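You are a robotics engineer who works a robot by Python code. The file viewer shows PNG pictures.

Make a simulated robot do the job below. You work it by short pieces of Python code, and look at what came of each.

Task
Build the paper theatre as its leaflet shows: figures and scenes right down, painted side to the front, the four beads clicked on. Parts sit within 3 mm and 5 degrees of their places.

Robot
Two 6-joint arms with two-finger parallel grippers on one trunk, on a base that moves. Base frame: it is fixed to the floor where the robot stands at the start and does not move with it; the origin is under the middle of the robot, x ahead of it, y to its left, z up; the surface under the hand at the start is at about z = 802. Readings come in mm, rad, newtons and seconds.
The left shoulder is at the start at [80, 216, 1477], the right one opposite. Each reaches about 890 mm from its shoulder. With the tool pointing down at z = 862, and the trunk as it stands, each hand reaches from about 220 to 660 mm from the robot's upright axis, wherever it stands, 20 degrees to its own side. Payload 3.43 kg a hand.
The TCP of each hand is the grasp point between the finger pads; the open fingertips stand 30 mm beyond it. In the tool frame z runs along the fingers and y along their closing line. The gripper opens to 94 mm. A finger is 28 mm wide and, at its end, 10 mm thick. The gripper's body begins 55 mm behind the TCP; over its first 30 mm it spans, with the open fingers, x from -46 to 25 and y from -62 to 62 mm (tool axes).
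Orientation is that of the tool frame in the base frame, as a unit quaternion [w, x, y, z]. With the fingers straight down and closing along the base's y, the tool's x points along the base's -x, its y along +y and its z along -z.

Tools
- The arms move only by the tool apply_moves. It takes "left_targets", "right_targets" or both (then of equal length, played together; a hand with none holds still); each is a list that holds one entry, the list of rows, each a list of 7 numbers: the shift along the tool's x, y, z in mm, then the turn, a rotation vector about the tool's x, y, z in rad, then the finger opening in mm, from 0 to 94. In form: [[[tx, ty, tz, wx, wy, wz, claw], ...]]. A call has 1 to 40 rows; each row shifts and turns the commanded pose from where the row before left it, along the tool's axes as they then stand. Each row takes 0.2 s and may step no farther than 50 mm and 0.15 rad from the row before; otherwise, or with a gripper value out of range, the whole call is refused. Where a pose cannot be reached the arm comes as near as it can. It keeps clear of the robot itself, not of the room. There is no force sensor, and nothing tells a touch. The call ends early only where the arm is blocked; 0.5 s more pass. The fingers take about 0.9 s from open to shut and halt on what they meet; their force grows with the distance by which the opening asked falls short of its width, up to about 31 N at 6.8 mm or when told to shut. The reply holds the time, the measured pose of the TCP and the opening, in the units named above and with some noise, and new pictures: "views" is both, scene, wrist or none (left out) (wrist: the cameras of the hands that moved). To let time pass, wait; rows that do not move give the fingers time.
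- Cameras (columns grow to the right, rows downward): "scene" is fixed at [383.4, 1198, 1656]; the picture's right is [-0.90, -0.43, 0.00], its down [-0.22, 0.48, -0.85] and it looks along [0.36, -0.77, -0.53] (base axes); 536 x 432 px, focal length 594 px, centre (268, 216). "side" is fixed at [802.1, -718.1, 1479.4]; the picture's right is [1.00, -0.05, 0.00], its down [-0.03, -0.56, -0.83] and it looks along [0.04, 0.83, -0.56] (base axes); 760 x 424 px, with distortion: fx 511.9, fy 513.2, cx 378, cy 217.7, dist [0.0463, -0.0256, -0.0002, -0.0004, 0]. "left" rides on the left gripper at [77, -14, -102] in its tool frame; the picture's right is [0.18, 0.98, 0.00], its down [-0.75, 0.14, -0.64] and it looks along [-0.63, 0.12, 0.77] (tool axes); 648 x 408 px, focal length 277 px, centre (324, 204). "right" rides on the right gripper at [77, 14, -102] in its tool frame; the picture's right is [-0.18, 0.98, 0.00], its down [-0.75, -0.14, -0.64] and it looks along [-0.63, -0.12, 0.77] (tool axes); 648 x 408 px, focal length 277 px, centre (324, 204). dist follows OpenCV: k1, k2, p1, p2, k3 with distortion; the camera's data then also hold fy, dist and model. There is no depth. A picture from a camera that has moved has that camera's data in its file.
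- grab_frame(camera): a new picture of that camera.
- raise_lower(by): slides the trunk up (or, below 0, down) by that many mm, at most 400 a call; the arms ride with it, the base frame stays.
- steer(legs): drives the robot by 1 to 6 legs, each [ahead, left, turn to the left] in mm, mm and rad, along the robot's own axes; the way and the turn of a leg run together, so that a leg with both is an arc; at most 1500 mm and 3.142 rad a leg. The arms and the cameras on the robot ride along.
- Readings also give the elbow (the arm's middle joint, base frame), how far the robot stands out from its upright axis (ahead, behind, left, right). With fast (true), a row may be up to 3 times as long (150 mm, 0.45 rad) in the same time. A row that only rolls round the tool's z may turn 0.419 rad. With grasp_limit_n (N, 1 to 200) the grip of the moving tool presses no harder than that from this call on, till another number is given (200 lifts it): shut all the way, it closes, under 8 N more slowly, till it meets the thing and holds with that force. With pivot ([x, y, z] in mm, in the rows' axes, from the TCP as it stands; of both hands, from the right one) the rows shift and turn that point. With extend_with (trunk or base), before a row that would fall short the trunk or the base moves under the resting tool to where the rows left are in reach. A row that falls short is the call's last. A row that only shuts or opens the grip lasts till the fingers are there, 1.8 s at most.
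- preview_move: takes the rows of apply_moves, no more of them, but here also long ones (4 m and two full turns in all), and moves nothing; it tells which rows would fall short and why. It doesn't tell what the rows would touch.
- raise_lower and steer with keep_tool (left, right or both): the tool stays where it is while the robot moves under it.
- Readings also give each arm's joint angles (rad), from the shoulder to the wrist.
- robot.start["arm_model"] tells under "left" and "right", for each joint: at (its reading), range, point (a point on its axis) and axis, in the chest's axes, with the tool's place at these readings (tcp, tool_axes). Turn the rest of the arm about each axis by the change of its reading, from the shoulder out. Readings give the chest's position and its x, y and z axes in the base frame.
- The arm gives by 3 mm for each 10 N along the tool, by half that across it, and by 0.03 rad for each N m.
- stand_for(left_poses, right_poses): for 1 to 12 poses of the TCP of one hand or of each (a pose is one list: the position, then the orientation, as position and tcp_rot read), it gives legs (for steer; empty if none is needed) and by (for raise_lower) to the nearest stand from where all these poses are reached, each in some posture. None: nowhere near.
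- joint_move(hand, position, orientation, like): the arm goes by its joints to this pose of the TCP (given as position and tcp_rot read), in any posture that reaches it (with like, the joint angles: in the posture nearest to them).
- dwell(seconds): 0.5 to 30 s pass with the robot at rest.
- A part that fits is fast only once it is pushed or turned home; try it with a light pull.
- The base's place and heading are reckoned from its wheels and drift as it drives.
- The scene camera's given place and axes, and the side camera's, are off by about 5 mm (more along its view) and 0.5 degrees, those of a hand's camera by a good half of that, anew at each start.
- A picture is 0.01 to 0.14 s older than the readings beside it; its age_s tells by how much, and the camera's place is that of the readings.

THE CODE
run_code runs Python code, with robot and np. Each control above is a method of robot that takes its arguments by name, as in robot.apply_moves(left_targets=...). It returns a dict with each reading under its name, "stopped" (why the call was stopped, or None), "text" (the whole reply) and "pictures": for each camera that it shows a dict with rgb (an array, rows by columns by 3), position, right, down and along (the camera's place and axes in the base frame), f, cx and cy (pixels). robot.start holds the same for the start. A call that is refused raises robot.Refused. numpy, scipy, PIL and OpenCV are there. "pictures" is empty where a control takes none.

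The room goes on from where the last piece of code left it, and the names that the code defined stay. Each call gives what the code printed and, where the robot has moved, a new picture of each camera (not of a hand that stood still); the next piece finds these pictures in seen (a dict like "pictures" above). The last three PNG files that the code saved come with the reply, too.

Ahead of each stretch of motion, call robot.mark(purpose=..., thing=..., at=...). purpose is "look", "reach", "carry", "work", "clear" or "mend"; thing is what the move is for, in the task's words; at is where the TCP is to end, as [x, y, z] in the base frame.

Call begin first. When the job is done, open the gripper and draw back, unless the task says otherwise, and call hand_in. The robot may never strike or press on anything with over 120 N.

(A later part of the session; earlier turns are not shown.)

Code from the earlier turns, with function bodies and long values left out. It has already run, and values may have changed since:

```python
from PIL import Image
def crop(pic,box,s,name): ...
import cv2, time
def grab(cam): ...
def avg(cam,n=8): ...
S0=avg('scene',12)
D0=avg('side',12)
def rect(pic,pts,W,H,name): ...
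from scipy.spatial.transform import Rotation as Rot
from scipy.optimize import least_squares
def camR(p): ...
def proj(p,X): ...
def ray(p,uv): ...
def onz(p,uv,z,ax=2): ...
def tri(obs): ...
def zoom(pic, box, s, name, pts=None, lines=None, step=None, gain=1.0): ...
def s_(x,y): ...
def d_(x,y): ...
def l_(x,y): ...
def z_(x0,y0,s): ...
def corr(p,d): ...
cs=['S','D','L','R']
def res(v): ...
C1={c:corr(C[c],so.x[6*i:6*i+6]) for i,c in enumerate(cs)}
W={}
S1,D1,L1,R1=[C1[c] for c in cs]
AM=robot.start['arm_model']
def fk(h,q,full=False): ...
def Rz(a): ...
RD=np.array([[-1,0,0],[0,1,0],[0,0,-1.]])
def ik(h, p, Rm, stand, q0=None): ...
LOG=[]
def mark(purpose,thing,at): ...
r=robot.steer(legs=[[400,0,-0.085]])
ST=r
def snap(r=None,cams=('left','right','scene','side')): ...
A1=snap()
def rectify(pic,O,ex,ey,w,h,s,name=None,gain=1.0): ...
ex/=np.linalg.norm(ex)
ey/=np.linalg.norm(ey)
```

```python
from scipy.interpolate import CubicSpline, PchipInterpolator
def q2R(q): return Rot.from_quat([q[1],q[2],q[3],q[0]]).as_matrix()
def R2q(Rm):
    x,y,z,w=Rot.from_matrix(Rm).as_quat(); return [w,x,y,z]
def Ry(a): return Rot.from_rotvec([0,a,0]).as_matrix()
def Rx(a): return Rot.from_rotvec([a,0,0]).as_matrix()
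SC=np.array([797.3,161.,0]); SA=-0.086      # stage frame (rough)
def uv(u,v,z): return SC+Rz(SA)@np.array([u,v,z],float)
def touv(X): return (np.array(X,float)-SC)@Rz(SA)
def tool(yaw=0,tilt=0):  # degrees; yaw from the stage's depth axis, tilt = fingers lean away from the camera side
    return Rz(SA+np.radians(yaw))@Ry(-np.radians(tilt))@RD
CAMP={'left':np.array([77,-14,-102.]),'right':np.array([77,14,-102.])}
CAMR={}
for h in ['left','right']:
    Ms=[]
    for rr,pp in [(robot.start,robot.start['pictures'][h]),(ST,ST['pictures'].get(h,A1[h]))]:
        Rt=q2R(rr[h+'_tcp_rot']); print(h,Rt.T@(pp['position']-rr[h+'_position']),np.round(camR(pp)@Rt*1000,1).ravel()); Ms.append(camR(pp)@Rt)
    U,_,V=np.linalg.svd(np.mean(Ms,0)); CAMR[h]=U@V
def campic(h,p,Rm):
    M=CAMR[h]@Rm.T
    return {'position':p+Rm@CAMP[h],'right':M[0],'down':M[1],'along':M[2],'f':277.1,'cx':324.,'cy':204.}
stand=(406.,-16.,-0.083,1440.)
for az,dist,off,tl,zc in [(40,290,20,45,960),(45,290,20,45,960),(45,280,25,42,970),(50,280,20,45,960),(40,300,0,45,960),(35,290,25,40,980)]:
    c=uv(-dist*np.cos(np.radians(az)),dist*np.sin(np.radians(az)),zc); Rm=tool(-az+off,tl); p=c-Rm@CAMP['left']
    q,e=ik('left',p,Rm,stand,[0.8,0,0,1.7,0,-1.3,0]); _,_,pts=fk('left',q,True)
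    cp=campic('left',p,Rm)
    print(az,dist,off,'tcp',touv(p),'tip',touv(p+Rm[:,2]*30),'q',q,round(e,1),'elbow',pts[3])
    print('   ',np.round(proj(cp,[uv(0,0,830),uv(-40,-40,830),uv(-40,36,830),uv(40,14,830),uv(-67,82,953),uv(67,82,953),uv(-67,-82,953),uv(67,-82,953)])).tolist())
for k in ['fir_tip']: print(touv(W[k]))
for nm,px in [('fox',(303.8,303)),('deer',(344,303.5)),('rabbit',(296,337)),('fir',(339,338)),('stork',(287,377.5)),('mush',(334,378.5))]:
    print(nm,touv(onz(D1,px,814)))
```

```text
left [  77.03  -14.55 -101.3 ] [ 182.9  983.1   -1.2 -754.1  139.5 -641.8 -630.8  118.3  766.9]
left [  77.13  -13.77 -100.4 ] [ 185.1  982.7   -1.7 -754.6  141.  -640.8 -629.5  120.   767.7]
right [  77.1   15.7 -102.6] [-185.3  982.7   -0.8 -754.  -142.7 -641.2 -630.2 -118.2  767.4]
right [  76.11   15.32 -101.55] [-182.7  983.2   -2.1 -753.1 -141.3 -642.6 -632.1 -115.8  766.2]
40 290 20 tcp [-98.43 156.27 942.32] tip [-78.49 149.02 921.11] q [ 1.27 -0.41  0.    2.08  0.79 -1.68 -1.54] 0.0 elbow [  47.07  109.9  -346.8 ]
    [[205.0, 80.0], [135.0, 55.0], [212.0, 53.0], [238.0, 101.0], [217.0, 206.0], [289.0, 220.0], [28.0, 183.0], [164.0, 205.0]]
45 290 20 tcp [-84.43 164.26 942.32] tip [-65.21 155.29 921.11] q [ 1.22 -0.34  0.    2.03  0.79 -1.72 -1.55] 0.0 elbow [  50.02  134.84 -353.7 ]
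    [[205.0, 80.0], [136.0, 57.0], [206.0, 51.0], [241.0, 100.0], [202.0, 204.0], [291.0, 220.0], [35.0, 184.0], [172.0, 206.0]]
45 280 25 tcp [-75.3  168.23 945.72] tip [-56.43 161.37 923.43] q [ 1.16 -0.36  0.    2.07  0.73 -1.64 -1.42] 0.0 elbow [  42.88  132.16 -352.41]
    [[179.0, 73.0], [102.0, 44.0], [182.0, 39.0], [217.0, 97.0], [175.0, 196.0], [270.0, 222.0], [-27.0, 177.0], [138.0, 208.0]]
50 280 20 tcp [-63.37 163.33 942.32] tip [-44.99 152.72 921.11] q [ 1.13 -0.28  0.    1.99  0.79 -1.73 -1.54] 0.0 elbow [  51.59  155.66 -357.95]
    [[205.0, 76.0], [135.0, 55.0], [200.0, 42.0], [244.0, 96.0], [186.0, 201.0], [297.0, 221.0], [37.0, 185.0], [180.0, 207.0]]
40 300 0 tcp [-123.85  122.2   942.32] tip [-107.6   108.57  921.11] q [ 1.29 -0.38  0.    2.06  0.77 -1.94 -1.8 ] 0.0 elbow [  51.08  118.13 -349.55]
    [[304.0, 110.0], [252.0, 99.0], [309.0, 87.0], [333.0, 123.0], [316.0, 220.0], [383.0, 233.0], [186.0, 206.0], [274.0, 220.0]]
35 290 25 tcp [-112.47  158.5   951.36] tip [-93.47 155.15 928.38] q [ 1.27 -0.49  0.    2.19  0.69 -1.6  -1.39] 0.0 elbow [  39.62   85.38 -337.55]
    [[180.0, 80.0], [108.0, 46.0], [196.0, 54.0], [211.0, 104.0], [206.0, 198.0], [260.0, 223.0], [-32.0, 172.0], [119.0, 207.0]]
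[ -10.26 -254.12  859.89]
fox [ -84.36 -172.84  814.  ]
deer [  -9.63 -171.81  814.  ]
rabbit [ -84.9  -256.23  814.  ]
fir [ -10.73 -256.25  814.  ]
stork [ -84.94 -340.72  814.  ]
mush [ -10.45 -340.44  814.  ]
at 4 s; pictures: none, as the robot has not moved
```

```python
cmd={}; GAP={'left':94.,'right':94.}
for h in ['left','right']:
    pp=A1[h]; Rm=Rz(-0.0835)@RD
    cmd[h]=((np.array(ST[h+'_position'])+pp['position']-Rm@CAMP[h])/2,Rm)
def dense(h,wps,n=400):
    # wps: list of (p,R,gap); smooth path from the commanded pose through them
    P=[cmd[h][0]]+[np.array(w[0],float) for w in wps]; Rs=[cmd[h][1]]+[w[1] for w in wps]; G=[GAP[h]]+[w[2] for w in wps]
    L=[0]
    for i in range(1,len(P)):
        L.append(L[-1]+max(np.linalg.norm(P[i]-P[i-1])/45,Rot.from_matrix(Rs[i-1].T@Rs[i]).magnitude()/0.14,0.02))
    L=np.array(L); t=np.linspace(0,L[-1],n)
    Q=[Rot.from_matrix(r).as_quat() for r in Rs]
    for i in range(1,len(Q)):
        if Q[i]@Q[i-1]<0: Q[i]=-Q[i]
    Pu=np.array(P)@Rz(SA)
    pp=PchipInterpolator(L,Pu)(t)@Rz(SA).T; qq=PchipInterpolator(L,np.array(Q))(t); gg=np.interp(t,L,G)
    return pp,Rot.from_quat(qq),gg
def cost(d,vmax,wmax):
    pp,rr,gg=d
    s=np.maximum(np.linalg.norm(np.diff(pp,axis=0),axis=1)/vmax,(rr[:-1].inv()*rr[1:]).magnitude()/wmax)+1e-6
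    return np.r_[0,np.cumsum(s)]
def ease(n,T):
    # n rows, short first and last steps
    w=np.ones(n)
    if n>=3: w[0]=.6; w[-1]=.45
    if n>=6: w[-2]=.8
    return np.cumsum(w)/w.sum()*T, w.sum()
def plan(paths,vmax=42,wmax=0.135,nmin=1):
    D={h:dense(h,w) for h,w in paths.items()}; Cs={h:cost(D[h],vmax,wmax) for h in D}
    T=max(c[-1] for c in Cs.values()); n=nmin
    while ease(n,1)[1]<T: n+=1
    out={}
    for h in D:
        pp,rr,gg=D[h]; s,_=ease(n,Cs[h][-1]); f=np.interp(s,Cs[h],np.arange(len(pp)))
        i=np.minimum(f.astype(int),len(pp)-2); a=(f-i)[:,None]
        p=pp[i]*(1-a)+pp[i+1]*a; r=rr[i]*Rot.from_rotvec((rr[i].inv()*rr[i+1]).as_rotvec()*a); g=gg[i]*(1-a[:,0])+gg[i+1]*a[:,0]
        out[h]=[(p[k],r[k].as_matrix(),float(np.clip(g[k],0,94))) for k in range(n)]
    return out
def torows(h,poses,start=None):
    p0,R0_=start or cmd[h]; rows=[]
    for p,Rm,g in poses:
        rows.append([float(a) for a in np.r_[R0_.T@(p-p0),Rot.from_matrix(R0_.T@Rm).as_rotvec(),g]]); p0,R0_=p,Rm
    return rows
def preview(pl):
    return robot.preview_move(**{h+'_targets':[torows(h,pl[h])] for h in pl})['text']
def run(pl,quiet=False,**kw):
    global ST
    r=robot.apply_moves(**{h+'_targets':[torows(h,pl[h])] for h in pl},**kw)
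    for h in pl: cmd[h]=(pl[h][-1][0].copy(),pl[h][-1][1].copy()); GAP[h]=pl[h][-1][2]
    ST=r; LOG.append(r)
    if r['stopped'] or not quiet: show(r,list(pl))
    return r
def show(r,hs=('left','right')):
    if r['stopped']: print('STOPPED',r['stopped'],r['text'])
    for h in hs:
        p=np.array(r[h+'_position']); dR=Rot.from_matrix(q2R(r[h+'_tcp_rot'])@cmd[h][1].T).as_rotvec()
        print(h,'t',r['time_s'],'uvz',touv(p),'meas-cmd',(p-cmd[h][0])@Rz(SA),'mrad',np.round(dR@Rz(SA)*1000),'gap',r[h+'_finger_gap'],'q',np.array(r[h+'_joint angles']),'chest',r['chest position'][2])
def curstand(dz=0):
    c=ST['chest position']; a=ST['chest axes'][0]; return (c[0],c[1],np.arctan2(a[1],a[0]),c[2]+dz)
def check(pl,every=2,dz=0):
    for h in pl:
        q=np.array(ST[h+'_joint angles'],float)
        for k,(p,Rm,g) in enumerate(pl[h]):
            q,e=ik(h,p,Rm,curstand(dz),q)
            if k%every==0 or k==len(pl[h])-1 or e>.5: print(h,k,touv(p),'tip',touv(p+30*Rm[:,2]),'q',q,'err',round(e,1),'elb',fk(h,q,True)[2][3])
az,dist,off,tl,zc=48,300,18,45,960
ROBS=tool(-az+off,tl); POBS=uv(-dist*np.cos(np.radians(az)),dist*np.sin(np.radians(az)),zc)-ROBS@CAMP['left']
up=np.array([0,0,45.])
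pl=plan({'left':[(uv(60,150,1060),tool(-12,25),55),(POBS+up,ROBS,20)],
         'right':[(uv(-10.5,-256,935)+up,tool(90),20)]})
print(len(pl['left'])); check(pl); print(preview(pl))
```

```text
13
left 0 [ 234.25   21.96 1089.27] tip [ 235.21   21.99 1059.29] q [ 0.03  0.55  0.    1.47  0.   -1.99 -0.03] err 0.0 elb [ 301.21  221.21 -288.81]
left 2 [ 187.19   71.64 1085.3 ] tip [ 191.47   71.45 1055.61] q [ 0.14  0.38  0.    1.74  0.03 -1.98 -0.18] err 0.0 elb [ 245.93  239.29 -322.99]
left 4 [ 134.64  114.69 1076.62] tip [ 142.46  113.79 1047.67] q [ 0.29  0.2   0.    1.96  0.11 -1.91 -0.35] err 0.0 elb [ 183.62  246.76 -347.48]
left 6 [  75.02  145.52 1063.58] tip [  86.55  143.29 1035.97] q [ 0.48  0.01  0.    2.12  0.25 -1.8  -0.57] err 0.0 elb [ 115.89  234.64 -361.73]
left 8 [  11.87  161.08 1042.46] tip [  26.83  156.52 1016.86] q [ 0.73 -0.17  0.    2.19  0.47 -1.7  -0.89] err 0.0 elb [  60.32  198.29 -363.11]
left 10 [ -47.7   170.07 1009.83] tip [-30.3  161.94 986.78] q [ 1.04 -0.27  0.    2.11  0.7  -1.72 -1.32] err 0.0 elb [  48.02  162.3  -358.71]
left 12 [-84.12 171.78 987.32] tip [-65.75 161.18 966.11] q [ 1.22 -0.29  0.    2.02  0.8  -1.81 -1.58] err 0.0 elb [  56.72  152.74 -357.82]
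right 0 [ 209.01 -473.53 1020.57] tip [ 209.01 -473.53  990.57] q [ 0.1   0.45  0.    1.42 -0.   -1.87 -0.18] err 0.0 elb [ 269.49 -234.84 -310.02]
right 2 [ 168.53 -433.41 1013.09] tip [ 168.53 -433.41  983.09] q [ 0.02  0.33  0.    1.59 -0.   -1.92 -0.37] err 0.0 elb [ 230.54 -219.07 -331.27]
right 4 [ 130.39 -395.62 1006.04] tip [ 130.39 -395.62  976.04] q [-0.06  0.22  0.    1.72  0.   -1.94 -0.54] err 0.0 elb [ 194.8  -208.18 -345.26]
right 6 [  93.13 -358.69  999.15] tip [  93.13 -358.69  969.15] q [-0.16  0.13  0.    1.82  0.   -1.95 -0.71] err 0.0 elb [ 161.8  -201.93 -354.38]
right 8 [  55.42 -321.33  992.18] tip [  55.42 -321.33  962.18] q [-0.28  0.05  0.    1.89  0.   -1.94 -0.85] err 0.0 elb [ 132.03 -200.33 -359.92]
right 10 [  15.87 -282.14  984.87] tip [  15.87 -282.14  954.87] q [-0.43 -0.02  0.    1.95  0.   -1.93 -0.97] err 0.0 elb [ 107.07 -203.11 -362.79]
right 12 [ -10.5 -256.   980. ] tip [ -10.5 -256.   950. ] q [-0.53 -0.05  0.    1.97  0.   -1.91 -1.03] err 0.0 elb [  95.12 -206.47 -363.59]
left hand would fall short: row 10, 11, 12, 13 (row 10: the arm would meet the robot's body; short by 3.0 mm and 0.0 rad; no clear posture reaches the last pose from here; it does with the base -100.0 mm ahead and 0.0 to the left; it does with the tool turned by [0.0, 0.227, -0.122] rad about the base axes; with extend_with the robot looks for a place from which the rows are in reach)
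at 4 s; pictures: scene, side
```

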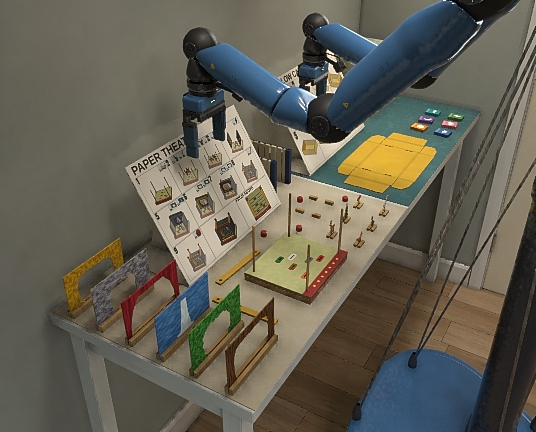

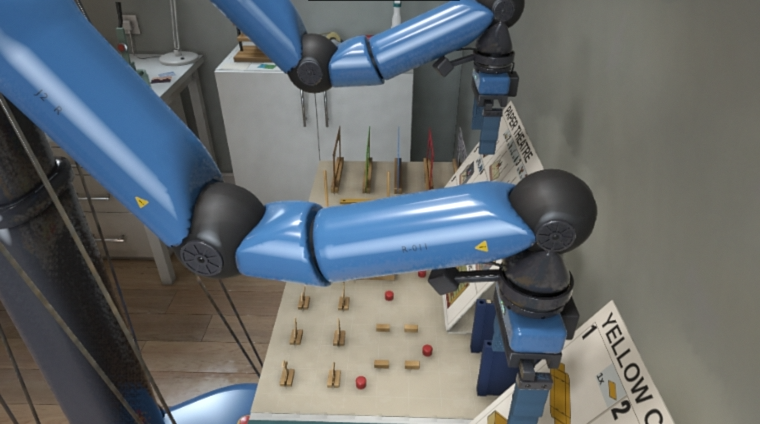

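```python
def test(h,poses):
    rows=torows(h,[(p,Rm,20) for p,Rm in poses]); return robot.preview_move(**{h+'_targets':[rows]})['text']
def obspose(az,dist,off,tl,zc):
    Rm=tool(-az+off,tl); return uv(-dist*np.cos(np.radians(az)),dist*np.sin(np.radians(az)),zc)-Rm@CAMP['left'],Rm
for a in [(55,300,20,40,970),(55,320,20,35,980),(50,330,20,30,990),(45,300,25,25,1010),(45,330,20,25,1000),(60,300,20,40,970),(60,320,20,45,960),(50,350,15,35,980),(40,280,30,20,1020),(50,290,25,30,1000)]:
    p,Rm=obspose(*a); q,e=ik('left',p+up,Rm,curstand(),[0.8,0,0,1.7,0,-1.3,0]); pts=fk('left',q,True)[2]
    print(a,touv(p),q,round(e,1),pts[3],pts[5],test('left',[(p+up,Rm)])[:110])
for u,v in [(-85,-172),(-85,-256),(-85,-341),(-10,-341),(-10,-172),(-40,36),(40,14)]:
    for z in [865,950]:
        p=uv(u,v,z)+up; q,e=ik('right',p,tool(90),curstand()); pts=fk('right',q,True)[2]
        print(u,v,z,q,round(e,1),pts[3],test('right',[(p,tool(90))])[:110])
```

```text
(55, 300, 20, 40, 970) [-62.02 185.77 941.36] [ 1.11 -0.2   0.    1.98  0.72 -1.83 -1.55] 0.0 [  64.26  184.65 -362.38] [ 205.92  469.83 -333.24] every row is in reach
(55, 320, 20, 35, 980) [-75.92 203.86 940.61] [ 1.13 -0.17  0.    1.98  0.63 -1.87 -1.57] 0.0 [  68.85  192.63 -363.14] [ 203.67  479.79 -323.1 ] every row is in reach
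(50, 330, 20, 30, 990) [-103.2   206.08  940.17] [ 1.18 -0.23  0.    2.06  0.54 -1.87 -1.55] 0.0 [  62.29  173.96 -361.22] [ 183.88  465.88 -313.93] left hand would fall short: row 1 (row 1: the arm would meet the robot's body; short by 55.0 mm and 0.105 rad;
(45, 300, 25, 25, 1010) [-101.26  186.68  950.1 ] [ 1.07 -0.31  0.    2.19  0.44 -1.79 -1.31] 0.0 [  43.39  148.74 -355.99] [ 193.02  424.82 -295.73] left hand would fall short: row 1 (row 1: the arm would meet the robot's body; short by 73.0 mm and 0.105 rad;
(45, 330, 20, 25, 1000) [-125.11  198.32  940.1 ] [ 1.19 -0.29  0.    2.14  0.45 -1.85 -1.5 ] 0.0 [  53.48  151.13 -357.31] [ 172.13  443.53 -305.73] left hand would fall short: row 1 (row 1: the arm would meet the robot's body; short by 92.0 mm and 0.14 rad; 
(60, 300, 20, 40, 970) [-45.59 190.47 941.36] [ 1.06 -0.13  0.    1.92  0.72 -1.86 -1.58] 0.0 [  74.11  205.73 -363.86] [ 229.4   483.56 -333.24] every row is in reach
(60, 320, 20, 45, 960) [-54.04 206.49 942.32] [ 1.15 -0.1   0.    1.85  0.8  -1.89 -1.64] 0.0 [  80.25  216.97 -364.04] [ 210.94  508.12 -344.36] every row is in reach
(50, 350, 15, 35, 980) [-117.35  209.85  940.61] [ 1.27 -0.2   0.    2.01  0.63 -1.95 -1.69] 0.0 [  69.52  182.46 -362.37] [ 162.26  485.93 -323.1 ] left hand would fall short: row 1 (row 1: the arm would meet the robot's body; short by 52.0 mm and 0.087 rad;
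(40, 280, 30, 20, 1020) [-106.45  175.15  950.49] [ 0.98 -0.37  0.    2.25  0.32 -1.73 -1.08] 0.0 [  25.79  135.08 -350.9 ] [ 200.08  395.8  -288.49] left hand would fall short: row 1 (row 1: joint 5 at its end (1 is at the shoulder); short by 348.0 mm and 0.3
(50, 290, 25, 30, 1000) [-73.83 185.11 950.17] [ 1.04 -0.26  0.    2.12  0.53 -1.78 -1.35] 0.0 [  50.05  165.02 -359.28] [ 209.01  436.88 -303.93] left hand would fall short: row 1 (row 1: the arm would meet the robot's body; short by 50.0 mm and 0.087 rad;
-85 -172 865 [-0.88 -0.08  0.    1.77  0.   -1.69 -0.69] 0.0 [  84.66 -209.57 -363.95] every row is in reach
-85 -172 950 [-0.88 -0.05  0.    2.01  0.   -1.96 -0.69] 0.0 [  92.36 -200.33 -363.5 ] every row is in reach
-85 -256 865 [-0.68 -0.24  0.    1.93  0.   -1.68 -0.89] 0.0 [  39.44 -247.84 -360.38] every row is in reach
-85 -256 950 [-0.68 -0.21  0.    2.17  0.   -1.96 -0.89] 0.0 [  48.46 -240.6  -361.84] every row is in reach
-85 -341 865 [-0.38 -0.37  0.    2.02  0.   -1.66 -1.19] 0.0 [  -8.53 -250.53 -351.48] every row is in reach
-85 -341 950 [-0.38 -0.34  0.    2.27  0.   -1.93 -1.19] 0.0 [   0.13 -247.1  -353.86] every row is in reach
-10 -341 865 [-0.28 -0.17  0.    1.86  0.   -1.69 -1.28] 0.0 [  56.55 -222.31 -363.25] every row is in reach
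-10 -341 950 [-0.28 -0.13  0.    2.1   0.   -1.96 -1.28] 0.0 [  68.19 -218.93 -363.84] every row is in reach
-10 -172 865 [-0.72  0.06  0.    1.61  0.   -1.68 -0.84] 0.0 [ 124.63 -175.84 -359.05] every row is in reach
-10 -172 950 [-0.72  0.09  0.    1.85  0.   -1.94 -0.84] 0.0 [ 132.36 -169.02 -357.18] every row is in reach
-40 36 865 [-1.06  0.52  0.    0.96  0.   -1.48 -0.5 ] 0.0 [ 183.07  -29.43 -295.3 ] right hand would fall short: row 1 (row 1: the arm would meet the other arm; short by 100.0 mm and 0.262 rad; 
-40 36 950 [-1.06  0.5   0.    1.26  0.   -1.76 -0.5 ] 0.0 [ 180.1   -34.78 -299.61] right hand would fall short: row 1 (row 1: the arm would meet the other arm; short by 127.0 mm and 0.332 rad; 
40 14 865 [-0.92  0.64  0.    0.76  0.   -1.39 -0.65] 0.0 [ 228.6   -21.28 -269.47] right hand would fall short: row 1 (row 1: the arm would meet the other arm; short by 8.0 mm and 0.017 rad; no
40 14 950 [-0.92  0.59  0.    1.11  0.   -1.7  -0.65] 0.0 [ 220.38  -32.03 -281.16] right hand would fall short: row 1 (row 1: the arm would meet the other arm; short by 94.0 mm and 0.279 rad; n
at 4 s; pictures: scene, side
```

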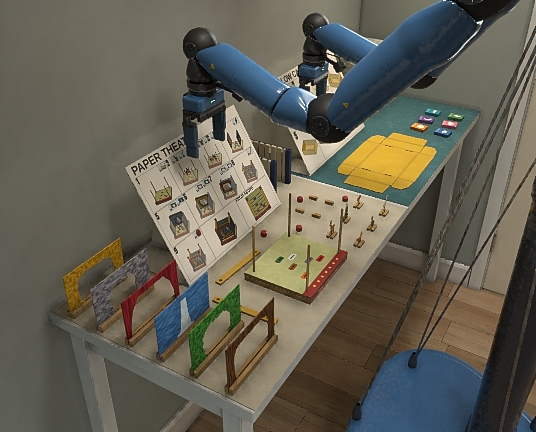

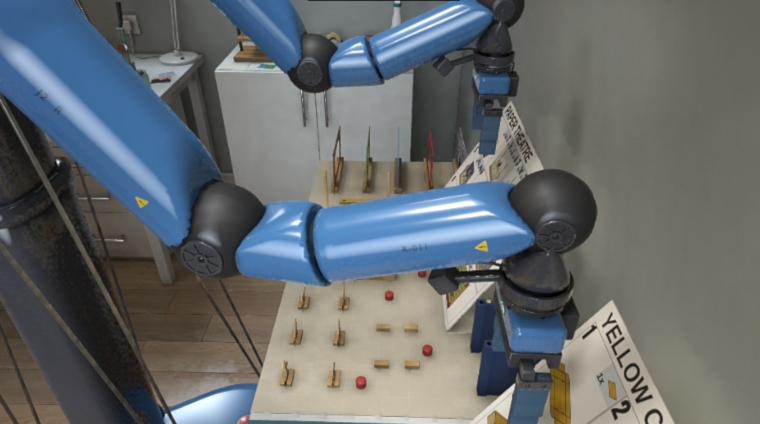

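```python
POBS,ROBS=obspose(55,305,20,42,965)
def test2(lp,rp):
    n=max(len(lp),len(rp)); lp=lp+[lp[-1]]*(n-len(lp)); rp=rp+[rp[-1]]*(n-len(rp))
    return robot.preview_move(left_targets=[torows('left',[(p,Rm,20) for p,Rm in lp])],right_targets=[torows('right',[(p,Rm,20) for p,Rm in rp])])['text']
h0=(uv(-10.5,-256,935)+up,tool(90))
for u,v,z,yw,tl in [(-40,36,880,90,0),(-40,36,950,90,0),(40,14,880,90,0),(-40,-40,880,90,0),(0,82,1075,90,0),(0,82,945,90,0),(0,82,1075,0,0),(0,82,945,0,0),(0,82,945,170,0),(0,82,945,-170,0),(-20,-82,1070,0,35),(-20,-82,945,0,35),(255,-270,925,0,35),(287,-354,925,0,0)]:
    p=uv(u,v,z)+up; q,e=ik('right',p,tool(yw,tl),curstand()); pts=fk('right',q,True)[2]
    print(u,v,z,yw,tl,q,round(e,1),pts[3],test2([(POBS+up,ROBS)],[h0,(p,tool(yw,tl))])[:150])
```

```text
-40 36 880 90 0 [-1.06  0.51  0.    1.02  0.   -1.53 -0.5 ] 0.0 [ 181.53  -32.2  -297.55] right hand would fall short: row 2 (row 2: the arm would meet the robot's body; short by 59.0 mm and 0.0 rad; no clear posture reaches the last pose f
-40 36 950 90 0 [-1.06  0.5   0.    1.26  0.   -1.76 -0.5 ] 0.0 [ 180.1   -34.78 -299.61] right hand would fall short: row 2 (row 2: the arm would meet the robot's body; short by 59.0 mm and 0.0 rad; no clear posture reaches the last pose f
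40 14 880 90 0 [-0.92  0.62  0.    0.84  0.   -1.46 -0.65] 0.0 [ 225.42  -25.44 -274.13] every row is in reach
-40 -40 880 90 0 [-0.98  0.3   0.    1.36  0.   -1.65 -0.58] 0.0 [ 157.77  -98.1  -335.6 ] every row is in reach
0 82 1075 90 0 [-1.04  0.76  0.    1.19  0.   -1.95 -0.53] 0.0 [ 219.53   23.64 -236.17] right hand would fall short: row 2 (row 2: joint 5 at its end (1 is at the shoulder); short by 263.0 mm and 0.0 rad; no clear posture reaches the last
0 82 945 90 0 [-1.04  0.72  0.    0.85  0.   -1.58 -0.53] 0.0 [ 214.72   15.46 -246.87] right hand would fall short: row 2 (row 2: the arm would meet the robot's body; short by 53.0 mm and 0.0 rad; no clear posture reaches the last pose f
0 82 1075 0 0 [-1.04  0.76  0.    1.19  0.   -1.95  1.05] 0.0 [ 219.55   23.62 -236.18] right hand would fall short: row 2 (row 2: joint 5 at its end (1 is at the shoulder); short by 268.0 mm and 1.134 rad; no clear posture reaches the la
0 82 945 0 0 [-1.04  0.72  0.    0.85  0.   -1.58  1.05] 0.0 [ 214.74   15.43 -246.89] right hand would fall short: row 2 (row 2: the arm would meet the robot's body; short by 54.0 mm and 0.244 rad; no clear posture reaches the last pose
0 82 945 170 0 [-1.04  0.72  0.    0.85  0.   -1.58 -1.92] 0.0 [ 214.69   15.41 -246.93] right hand would fall short: row 2 (row 2: the arm would meet the robot's body; short by 57.0 mm and 0.244 rad; no clear posture reaches the last pose
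0 82 945 -170 0 [-0.79  0.98  0.    0.03  0.57 -0.95  3.  ] 213.6 [ 307.09   11.81 -170.73] right hand would fall short: row 2 (row 2: the arm would meet the robot's body; short by 55.0 mm and 0.279 rad; no clear posture reaches the last pose
-20 -82 1070 0 35 [-1.14  0.17  0.    2.03 -0.58 -1.87  0.88] 0.0 [ 120.56 -126.72 -350.66] right hand would fall short: row 2 (row 2: the arm would meet the robot's body; short by 53.0 mm and 0.401 rad; no clear posture reaches the last pose
-20 -82 945 0 35 [-1.14  0.06  0.    1.75 -0.55 -1.54  1.08] 0.0 [ 104.41 -161.8  -359.19] right hand would fall short: row 2 (row 2: the arm would meet the robot's body; short by 29.0 mm and 0.262 rad; no clear posture reaches the last pose
255 -270 925 0 35 [-0.34  0.29  0.    1.39 -0.22 -1.11  0.38] 0.0 [ 209.91 -169.46 -336.79] every row is in reach
287 -354 925 0 0 [-0.12  0.74  0.    0.77  0.   -1.5   0.12] 0.0 [ 348.28 -184.   -243.69] every row is in reach
at 4 s; pictures: scene, side
```

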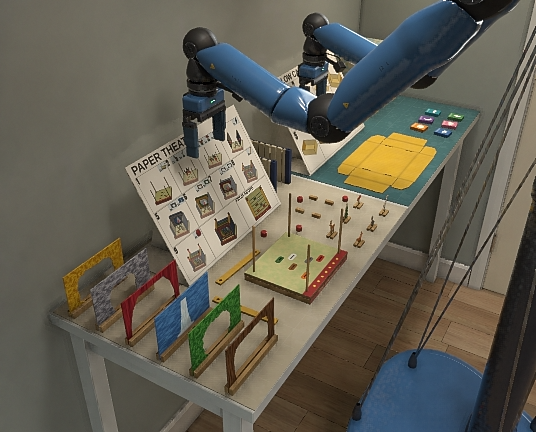

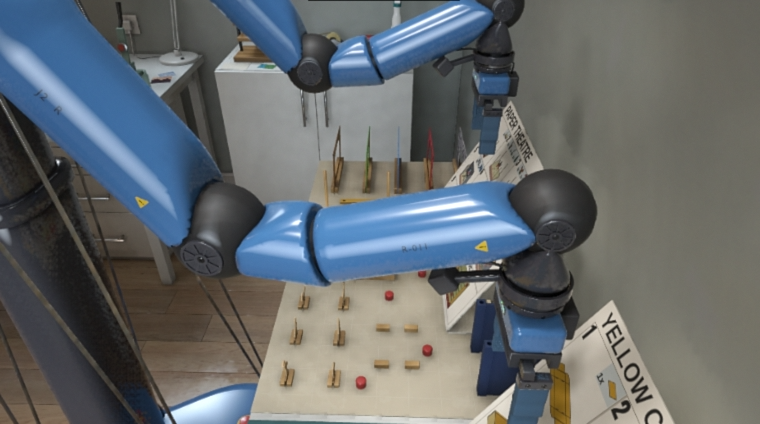

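```python
def tocur(stand,p,Rm):
    c=curstand(); Rc=Rz(c[2])@Rz(stand[2]).T
    return Rc@(np.array(p)-[stand[0],stand[1],stand[3]])+[c[0],c[1],c[3]],Rc@Rm
def short(t):
    return 'ok' if t.startswith('every') else t[:t.find(';')+28].replace('hand would fall short','')
def test_stand(stand,lp,rp):
    return short(test2([tocur(stand,*a) for a in lp],[tocur(stand,*a) for a in rp]))
sA=(350,-45,0.24,1430)
Lsafe=(uv(0,350,1000),tool(0,20)); Rsafe=(uv(-10,-256,935),tool(90))
for a in [(0,300,20,42,965),(10,300,20,42,965),(20,300,20,42,965),(30,300,20,42,965),(40,300,20,42,965),(50,300,20,42,965),(0,290,25,35,985),(15,290,25,35,985),(10,290,10,35,985),(30,290,25,35,985)]:
    p,Rm=obspose(*a); q,e=ik('left',p,Rm,sA,[0.3,0,0,1.7,0,-1.3,0]); pts=fk('left',q,True)[2]
    print(a,touv(p),q,round(e,1),pts[3],test_stand(sA,[(p+[100,50,30],Rm),(p,Rm)],[Rsafe]))
for u,v,z,yw,tl in [(-85,-341,865,90,0),(-85,-341,930,90,0),(-40,36,880,90,0),(40,14,880,90,0),(0,82,1070,180,0),(0,82,945,180,0),(0,82,945,0,0),(-20,-82,1070,0,35),(-20,-82,945,0,35),(255,-270,925,0,35),(287,-354,925,0,0),(0,-82,1070,0,0)]:
    p=uv(u,v,z); q,e=ik('right',p,tool(yw,tl),sA); pts=fk('right',q,True)[2]
    print(u,v,z,yw,tl,q,round(e,1),pts[3],test_stand(sA,[Lsafe],[Rsafe,(p,tool(yw,tl))]))
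```

```text
(0, 300, 20, 42, 965) [-186.88   56.07  940.72] [-0.11 -0.71  0.    2.28 -0.12 -0.84  0.18] 0.0 [-128.2   238.93 -298.04] ok
(10, 300, 20, 42, 965) [-174.31   87.67  940.72] [ 0.28 -0.63  0.    2.24  0.35 -0.96 -0.53] 0.0 [ -95.8   165.19 -315.  ] left : row 2 (row 2: the arm would meet the robot's body; short by 18.0 mm and 0.0 r
(20, 300, 20, 42, 965) [-156.43  116.61  940.72] [ 0.47 -0.49  0.    2.18  0.54 -1.18 -0.87] 0.0 [ -42.57  153.69 -337.29] left : row 2 (row 2: the arm would meet the robot's body; short by 42.0 mm and 0.0 r
(30, 300, 20, 42, 965) [-133.81  142.    940.72] [ 0.54 -0.33  0.    2.07  0.63 -1.36 -1.05] 0.0 [   8.05  172.68 -354.34] left : row 2 (row 2: the arm would meet the robot's body; short by 9.0 mm and 0.0 ra
(40, 300, 20, 42, 965) [-107.12  163.08  940.72] [ 0.55 -0.18  0.    1.95  0.68 -1.5  -1.18] 0.0 [  55.87  200.99 -362.97] ok
(50, 300, 20, 42, 965) [-77.17 179.2  940.72] [ 0.53 -0.03  0.    1.8   0.72 -1.59 -1.3 ] 0.0 [ 102.72  229.29 -363.05] ok
(0, 290, 25, 35, 985) [-185.73   64.07  945.61] [-0.11 -0.64  0.    2.32 -0.14 -1.08  0.25] 0.0 [-106.64  236.37 -312.14] ok
(15, 290, 25, 35, 985) [-162.82  109.96  945.61] [ 0.3  -0.5   0.    2.25  0.27 -1.2  -0.48] 0.0 [ -56.78  173.4  -334.88] ok
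(10, 290, 10, 35, 985) [-164.01   64.36  945.61] [ 0.18 -0.55  0.    2.28  0.31 -1.19 -0.55] 0.0 [ -76.92  186.55 -327.4 ] ok
(30, 290, 25, 35, 985) [-128.81  148.35  945.61] [ 0.45 -0.3   0.    2.11  0.46 -1.41 -0.85] 0.0 [  15.69  184.73 -357.04] ok
-85 -341 865 90 0 [-0.06 -0.39  0.    2.05  0.   -1.65 -1.18] 0.0 [ -25.18 -222.28 -348.58] ok
-85 -341 930 90 0 [-0.06 -0.38  0.    2.24  0.   -1.86 -1.18] 0.0 [ -20.64 -221.99 -349.91] ok
-40 36 880 90 0 [-0.76  0.49  0.    1.07  0.   -1.55 -0.49] 0.0 [ 226.6   -76.84 -302.81] ok
40 14 880 90 0 [-0.61  0.58  0.    0.91  0.   -1.49 -0.64] 0.0 [ 268.25  -84.59 -282.5 ] ok
0 82 1070 180 0 [-0.73  0.74  0.    1.23  0.   -1.97 -2.08] 0.0 [ 281.17  -34.18 -242.98] right : row 2 (row 2: joint 5 at its end (1 is at the shoulder); short by 265.0 mm and 1.13
0 82 945 180 0 [-0.73  0.69  0.    0.92  0.   -1.61 -2.08] 0.0 [ 272.71  -41.78 -255.09] ok
0 82 945 0 0 [-0.73  0.69  0.    0.92  0.   -1.61  1.06] 0.0 [ 272.76  -41.77 -255.04] ok
-20 -82 1070 0 35 [-0.84  0.16  0.    2.05 -0.59 -1.88  0.89] 0.0 [ 141.99 -146.06 -351.86] ok
-20 -82 945 0 35 [-0.84  0.05  0.    1.78 -0.56 -1.56  1.1 ] 0.0 [ 115.36 -175.76 -360.09] ok
255 -270 925 0 35 [-0.02  0.26  0.    1.44 -0.22 -1.13  0.38] 0.0 [ 207.53 -212.86 -340.82] ok
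287 -354 925 0 0 [ 0.21  0.68  0.    0.87 -0.   -1.55  0.12] 0.0 [ 331.87 -268.48 -257.16] ok
0 -82 1070 0 0 [-0.55  0.31  0.    1.82  0.   -2.01  0.88] 56.9 [ 204.15 -139.2  -333.45] right : row 2 (row 2: joint 5 at its end (1 is at the shoulder); short by 168.0 mm and 1.18
at 4 s; pictures: scene, side
```

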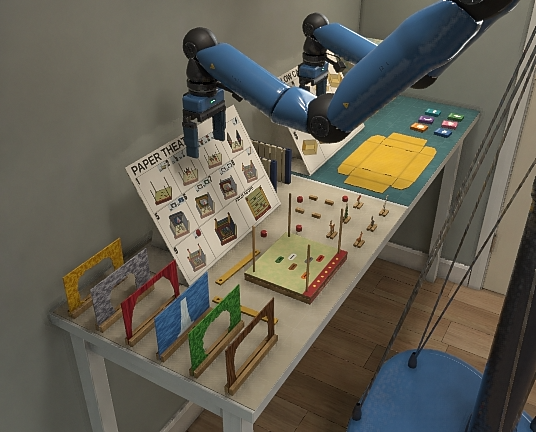

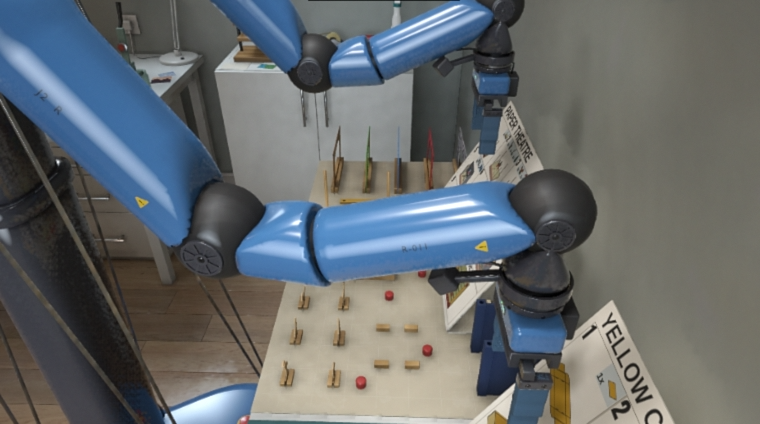

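```python
def legto(x,y,hd):
    c=curstand(); d=(Rz(c[2]).T@np.array([x-c[0],y-c[1],0]))[:2]; a=hd-c[2]
    V=np.eye(2) if abs(a)<1e-4 else np.array([[np.sin(a)/a,-(1-np.cos(a))/a],[(1-np.cos(a))/a,np.sin(a)/a]])
    t=np.linalg.solve(V,d); return [float(t[0]),float(t[1]),float(a)]
leg=legto(340,-48,0.25); print(leg)
mark('reach','figures',[985,-171,1023])
ST=robot.steer(legs=[leg]); LOG.append(ST); print(ST['text'])
A2=snap()
```

```text
[-69.42489762888063, -27.128163964205257, 0.3321944905404151]
time_s: 6.5
left_position: [889.6, 305.9, 1091.4]
left_tcp_rot: [0.0, -0.119, 0.993, 0.0]
left_finger_gap: 94.4
left_joint angles: [-0.003, 0.607, 0.0, 1.384, 0.0, -1.991, 0.003]
left_elbow: [595.4, 235.2, 1199.3]
right_position: [981.6, -178.0, 1024.0]
right_tcp_rot: [0.0, -0.12, 0.993, 0.0]
right_finger_gap: 94.1
right_joint angles: [0.122, 0.492, 0.0, 1.365, 0.0, -1.859, -0.122]
right_elbow: [668.6, -214.3, 1174.4]
trunk travel left (down, up): [-808.0, 32.0]
robot x, y, heading: [336.2, -49.5, 0.238]
stands out: [668.0, 357.0, 333.0, 343.0]
chest position: [337.5, -49.0, 1476.7]
chest axes: [[0.9712, 0.2381, 0.0004], [-0.2381, 0.9712, 0.0002], [-0.0003, -0.0003, 1.0]]
at 7 s; pictures: scene, right, left, side
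```

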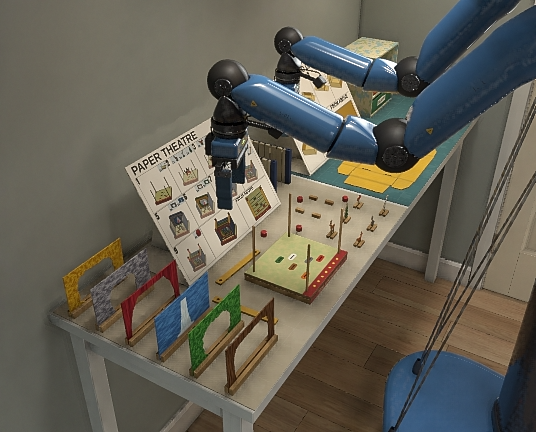

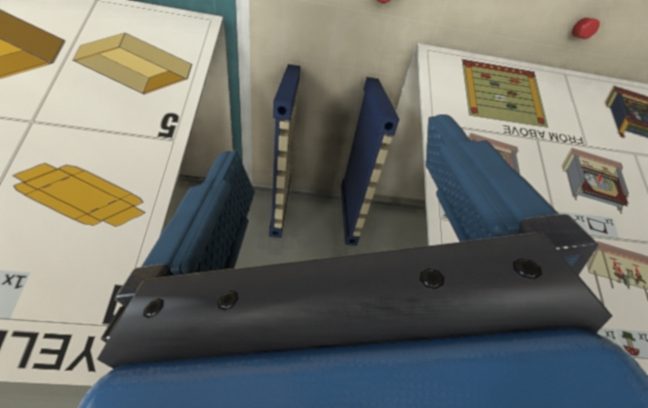

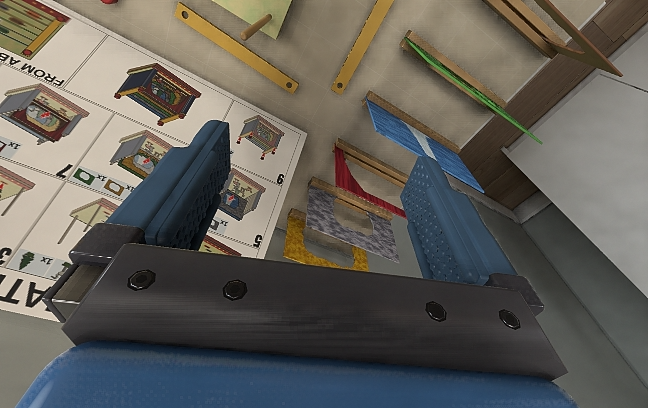

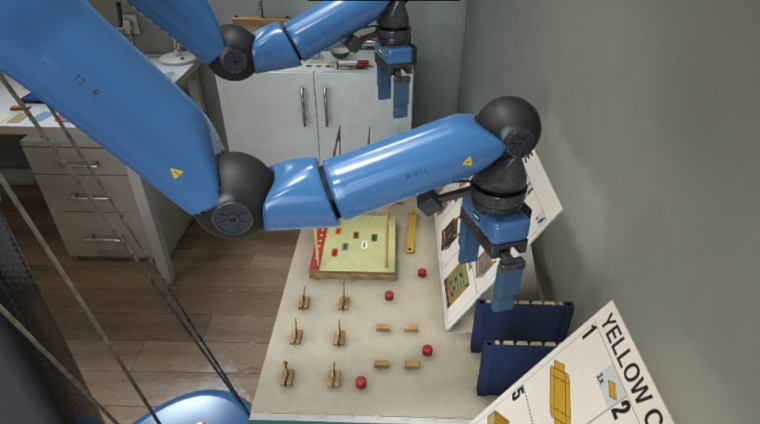

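```python
for h in ['left','right']:
    pp=A2[h]; Rm=Rz(0.2398)@RD
    print(h,Rot.from_matrix(CAMR[h].T@camR(pp)@Rm).as_rotvec()*1000, np.array(ST[h+'_position'])-(pp['position']-Rm@CAMP[h]))
    cmd[h]=((np.array(ST[h+'_position'])+pp['position']-Rm@CAMP[h])/2,Rm)
POBS,ROBS=obspose(0,275,22,40,962)
print(touv(POBS))
cp=campic('left',POBS,ROBS)
print(np.round(proj(cp,[uv(0,0,830),uv(-40,-40,830),uv(-40,36,830),uv(40,14,830),uv(-67,82,953),uv(67,82,953),uv(-67,-82,953),uv(67,-82,953),uv(-67,82,830),uv(-67,-82,830)])).tolist())
up=np.array([0,0,45.])
pl=plan({'left':[(uv(-60,115,1050),tool(20,20),55),(POBS+up,ROBS,20)],
         'right':[(uv(-10.5,-256,925)+up,tool(90),20)]})
print(len(pl['left'])); check(pl); print(preview(pl))
```

```text
left [-0.81  2.05  0.75] [-0.97 -0.19  0.6 ]
right [-3.06 -1.53  0.95] [-0.62  0.11  0.5 ]
[-164.76   59.64  933.36]
[[194.0, 97.0], [142.0, 53.0], [243.0, 92.0], [205.0, 117.0], [283.0, 239.0], [242.0, 238.0], [-15.0, 197.0], [65.0, 215.0], [303.0, 99.0], [56.0, -5.0]]
11
left 0 [  62.8   149.35 1088.31] tip [  63.89  149.72 1058.33] q [ 0.    0.53  0.    1.5   0.   -2.    0.  ] err 0.0 elb [ 295.65  215.76 -293.05]
left 2 [   6.94  136.43 1074.71] tip [  11.75  138.1  1045.14] q [ 0.01  0.3   0.    1.82  0.   -1.95 -0.  ] err 0.0 elb [ 222.24  217.52 -334.94]
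left 4 [ -46.34  119.9  1055.72] tip [ -37.72  123.01 1027.16] q [ 0.02  0.06  0.    2.06 -0.   -1.81  0.  ] err 0.0 elb [ 137.97  216.68 -359.33]
left 6 [ -96.04   99.8  1031.36] tip [ -83.64  104.46 1004.44] q [ 0.   -0.2   0.    2.21 -0.01 -1.55  0.02] err 0.0 elb [  43.71  215.5  -362.27]
left 8 [-139.95   75.94 1000.18] tip [-124.07   82.17  975.5 ] q [-0.05 -0.45  0.    2.25 -0.06 -1.19  0.1 ] err 0.0 elb [ -45.65  222.12 -341.76]
left 10 [-164.76   59.64  978.36] tip [-146.88   66.86  955.38] q [-0.13 -0.59  0.    2.21 -0.15 -0.94  0.23] err 0.0 elb [ -88.43  237.63 -322.22]
right 0 [ 198.68 -317.71 1020.29] tip [ 198.68 -317.71  990.29] q [ 0.11  0.45  0.    1.42 -0.   -1.87 -0.18] err 0.0 elb [ 270.32 -236.26 -309.42]
right 2 [ 152.7  -304.14 1009.24] tip [ 152.7  -304.14  979.24] q [ 0.06  0.33  0.    1.57 -0.   -1.9  -0.39] err 0.0 elb [ 231.84 -224.43 -330.58]
right 4 [ 108.41 -291.08  998.59] tip [ 108.41 -291.08  968.59] q [ 0.    0.22  0.    1.7  -0.   -1.92 -0.58] err 0.0 elb [ 194.5  -215.7  -345.44]
right 6 [  64.36 -278.08  988.  ] tip [  64.36 -278.08  958.  ] q [-0.07  0.11  0.    1.8   0.   -1.91 -0.77] err 0.0 elb [ 157.52 -210.37 -355.57]
right 8 [  19.1  -264.73  977.12] tip [  19.1  -264.73  947.12] q [-0.15  0.01  0.    1.89  0.   -1.9  -0.94] err 0.0 elb [ 120.71 -209.36 -361.66]
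right 10 [ -10.5 -256.   970. ] tip [ -10.5 -256.   940. ] q [-0.22 -0.05  0.    1.93  0.   -1.88 -1.03] err 0.0 elb [  98.08 -211.57 -363.55]
every row is in reach
at 7 s; pictures: scene, side
```

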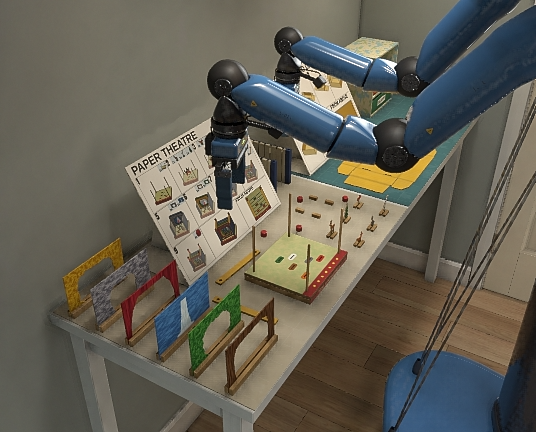

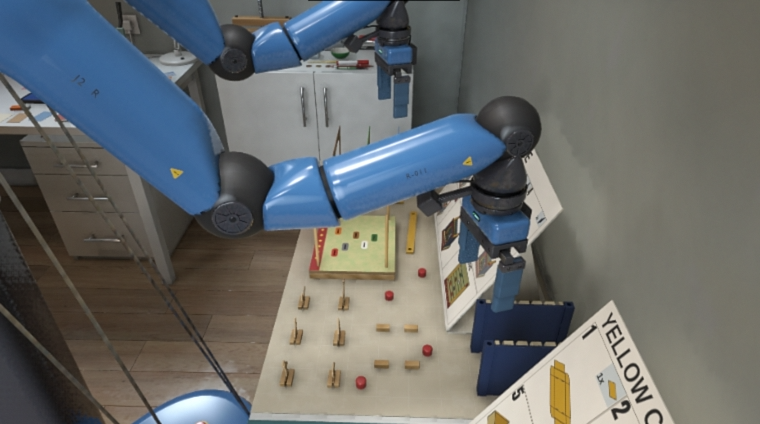

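```python
POBS,ROBS=obspose(0,285,0,43,962)
cp=campic('left',POBS,ROBS); print(touv(POBS))
print(np.round(proj(cp,[uv(0,0,830),uv(-40,-40,830),uv(-40,36,830),uv(40,14,830),uv(-67,82,953),uv(67,82,953),uv(-67,-82,953),uv(67,-82,953),uv(-67,82,830),uv(-67,-82,830)])).tolist())
h0=(uv(-10.5,-256,935)+up,tool(90)); mid=(uv(-60,100,1050),tool(10,20))
ok=True
for u,v,z,yw,tl in [(-40,36,875,90,0),(-40,-40,875,90,0),(-40,36,930,90,0),(0,82,945,180,0),(-20,-82,945,0,35),(-20,-82,1070,0,35)]:
    t=short(test2([mid,(POBS+up,ROBS)],[h0,h0,(uv(u,v,z)+up,tool(yw,tl))])); print(u,v,z,t); ok&=(t=='ok')
pl=plan({'left':[(uv(-60,100,1050),tool(10,20),55),(POBS+up,ROBS,20)],
         'right':[(uv(-10.5,-256,925)+up,tool(90),20)]})
t=preview(pl); print(t)
if ok and t.startswith('every'):
    mark('reach','fir figure',uv(-10.5,-256,970))
    run(pl); A3=snap()
```

```text
[-159.12   14.    939.92]
[[303.0, 114.0], [263.0, 87.0], [344.0, 102.0], [313.0, 130.0], [388.0, 238.0], [350.0, 237.0], [177.0, 210.0], [220.0, 220.0], [401.0, 97.0], [207.0, 59.0]]
-40 36 875 ok
-40 -40 875 ok
-40 36 930 ok
0 82 945 ok
-20 -82 945 ok
-20 -82 1070 ok
every row is in reach
left t 9.2 uvz [-157.94   15.79  983.6 ] meas-cmd [ 1.18  1.79 -1.32] mrad [ 0.  2. -2.] gap 19.5 q [-0.08 -0.61  0.    2.22  0.22 -0.89 -0.33] chest 1476.7
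right t 9.2 uvz [ -12.62 -256.43  970.5 ] meas-cmd [-2.12 -0.43  0.5 ] mrad [-3. -0.  3.] gap 20.6 q [-0.22 -0.05  0.    1.94 -0.   -1.89 -1.03] chest 1476.7
at 9 s; pictures: scene, right, left, side
```

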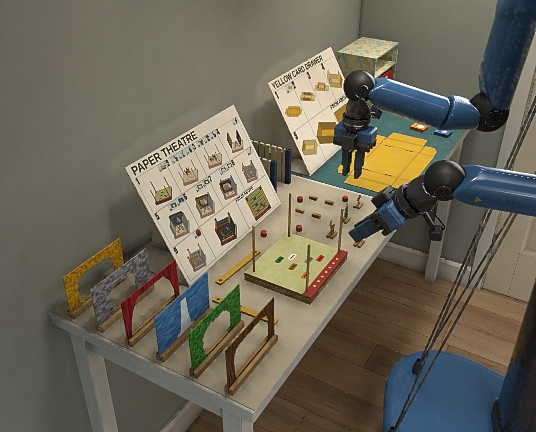

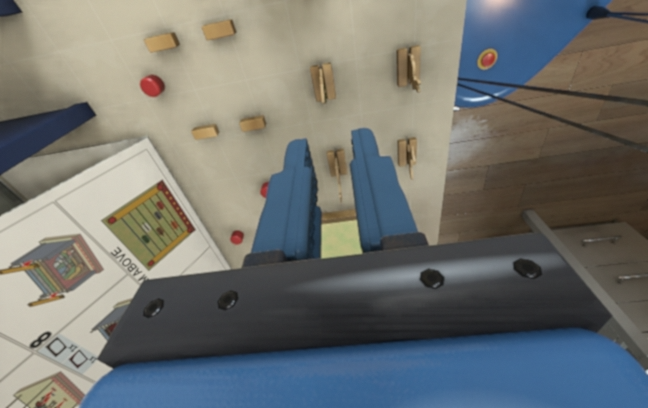

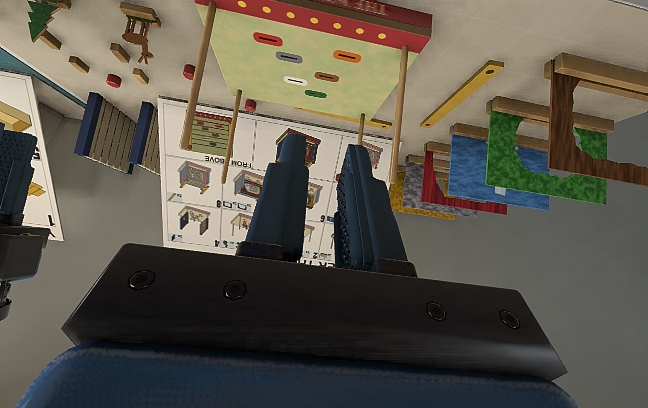

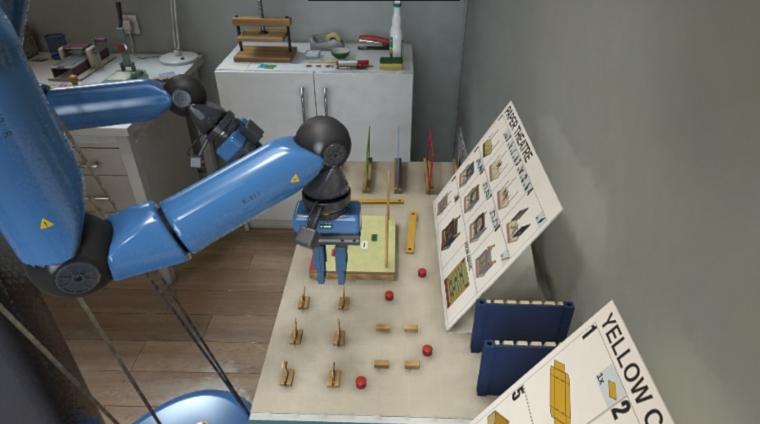

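```python
def meas(n=3,cams=('left','right'),quiet=False):
    global ST
    P={h:[] for h in ['left','right']}; Rs={h:[] for h in P}; I={c:[] for c in cams}; Q={h:[] for h in P}
    for i in range(n):
        r=robot.dwell(seconds=0.5); ST=r
        for h in P: P[h].append(np.array(r[h+'_position'])); Rs[h].append(q2R(r[h+'_tcp_rot'])); Q[h].append(r[h+'_joint angles'])
        for c in cams:
            p=robot.grab_frame(camera=c)['pictures'][c]; I[c].append(p)
            if c in P:
                Rt=camR(p).T@CAMR[c]; Rs[c].append(Rt); P[c].append(p['position']-Rt@CAMP[c])
    out={'raw':(P,Rs),'ST':r}
    for h in P:
        out[h+'_p']=np.mean(P[h],0); out[h+'_R']=Rot.from_matrix(np.array(Rs[h])).mean().as_matrix(); out[h+'_q']=np.mean(Q[h],0)
        out[h+'_cmd']=(cmd[h][0].copy(),cmd[h][1].copy()); out[h+'_gap']=r[h+'_finger_gap']
        if not quiet: print(h,'uvz',touv(out[h+'_p']),'meas-cmd',(out[h+'_p']-cmd[h][0])@Rz(SA),'mrad',np.round(Rot.from_matrix(out[h+'_R']@cmd[h][1].T).as_rotvec()@Rz(SA)*1000,1),'sd',np.std(P[h],0),'gap',r[h+'_finger_gap'],'chest',r['chest position'][2])
    for c in cams:
        p=campic(c,out[c+'_p'],out[c+'_R']) if c in P else dict(I[c][-1])
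        p['rgb']=np.clip(np.mean([q['rgb'].astype(float) for q in I[c]],0)+.5,0,255).astype(np.uint8); out[c]=p
    return out
M3=meas(3)
for h in ['left','right']: print(np.array(M3['raw'][0][h])-M3[h+'_p'])
mark('reach','fir figure',uv(-10.5,-256,925))
ST=robot.raise_lower(by=-45); LOG.append(ST)
for h in cmd: cmd[h]=(cmd[h][0]-up,cmd[h][1])
show(ST)
M4=meas(4,('left','right','scene','side'))
zoom(M4['right'],(220,20,480,220),6,'a.png')
zoom(M4['left'],(160,30,460,260),5,'b.png',gain=1.3)
zoom(M4['left'],(0,0,200,200),6,'c.png',gain=1.3)
```

```text
left uvz [-157.29   16.    984.23] meas-cmd [ 1.84  2.   -0.69] mrad [-1.8  3.1 -1. ] sd [0.34 0.26 0.67] gap 19.5 chest 1475.4
right uvz [ -12.18 -256.26  971.17] meas-cmd [-1.68 -0.26  1.17] mrad [-2.6  0.9 -0.4] sd [0.57 0.34 0.27] gap 20.6 chest 1475.4
[[-0.37  0.04 -0.63]
 [ 0.72  0.46  1.11]
 [-0.17  0.04 -0.63]
 [-0.   -0.3   0.39]
 [-0.17  0.04 -0.63]
 [-0.   -0.3   0.39]]
[[-0.75 -0.34 -0.27]
 [ 0.41  0.33  0.27]
 [-0.45 -0.34 -0.27]
 [ 0.62  0.34  0.27]
 [-0.45 -0.34 -0.27]
 [ 0.63  0.34  0.28]]
left t 11.9 uvz [-156.05   15.96  940.  ] meas-cmd [3.07 1.96 0.08] mrad [-2.  4. -1.] gap 19.5 q [-0.07 -0.61  0.    2.23  0.22 -0.9  -0.33] chest 1431.5
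right t 11.9 uvz [ -12.95 -256.06  925.8 ] meas-cmd [-2.45 -0.06  0.8 ] mrad [-3.  3. -0.] gap 20.6 q [-0.22 -0.05  0.    1.94 -0.   -1.89 -1.03] chest 1431.5
left uvz [-156.41   15.61  939.37] meas-cmd [ 2.71  1.61 -0.55] mrad [-1.4  3.1 -1.1] sd [0.56 0.41 0.34] gap 19.5 chest 1431.5
right uvz [ -12.33 -256.17  925.65] meas-cmd [-1.83 -0.17  0.65] mrad [-3.5  1.1 -0.4] sd [0.31 0.26 0.15] gap 20.6 chest 1431.5
at 14 s; pictures: scene, right, left, side, a.png, b.png, c.png
```

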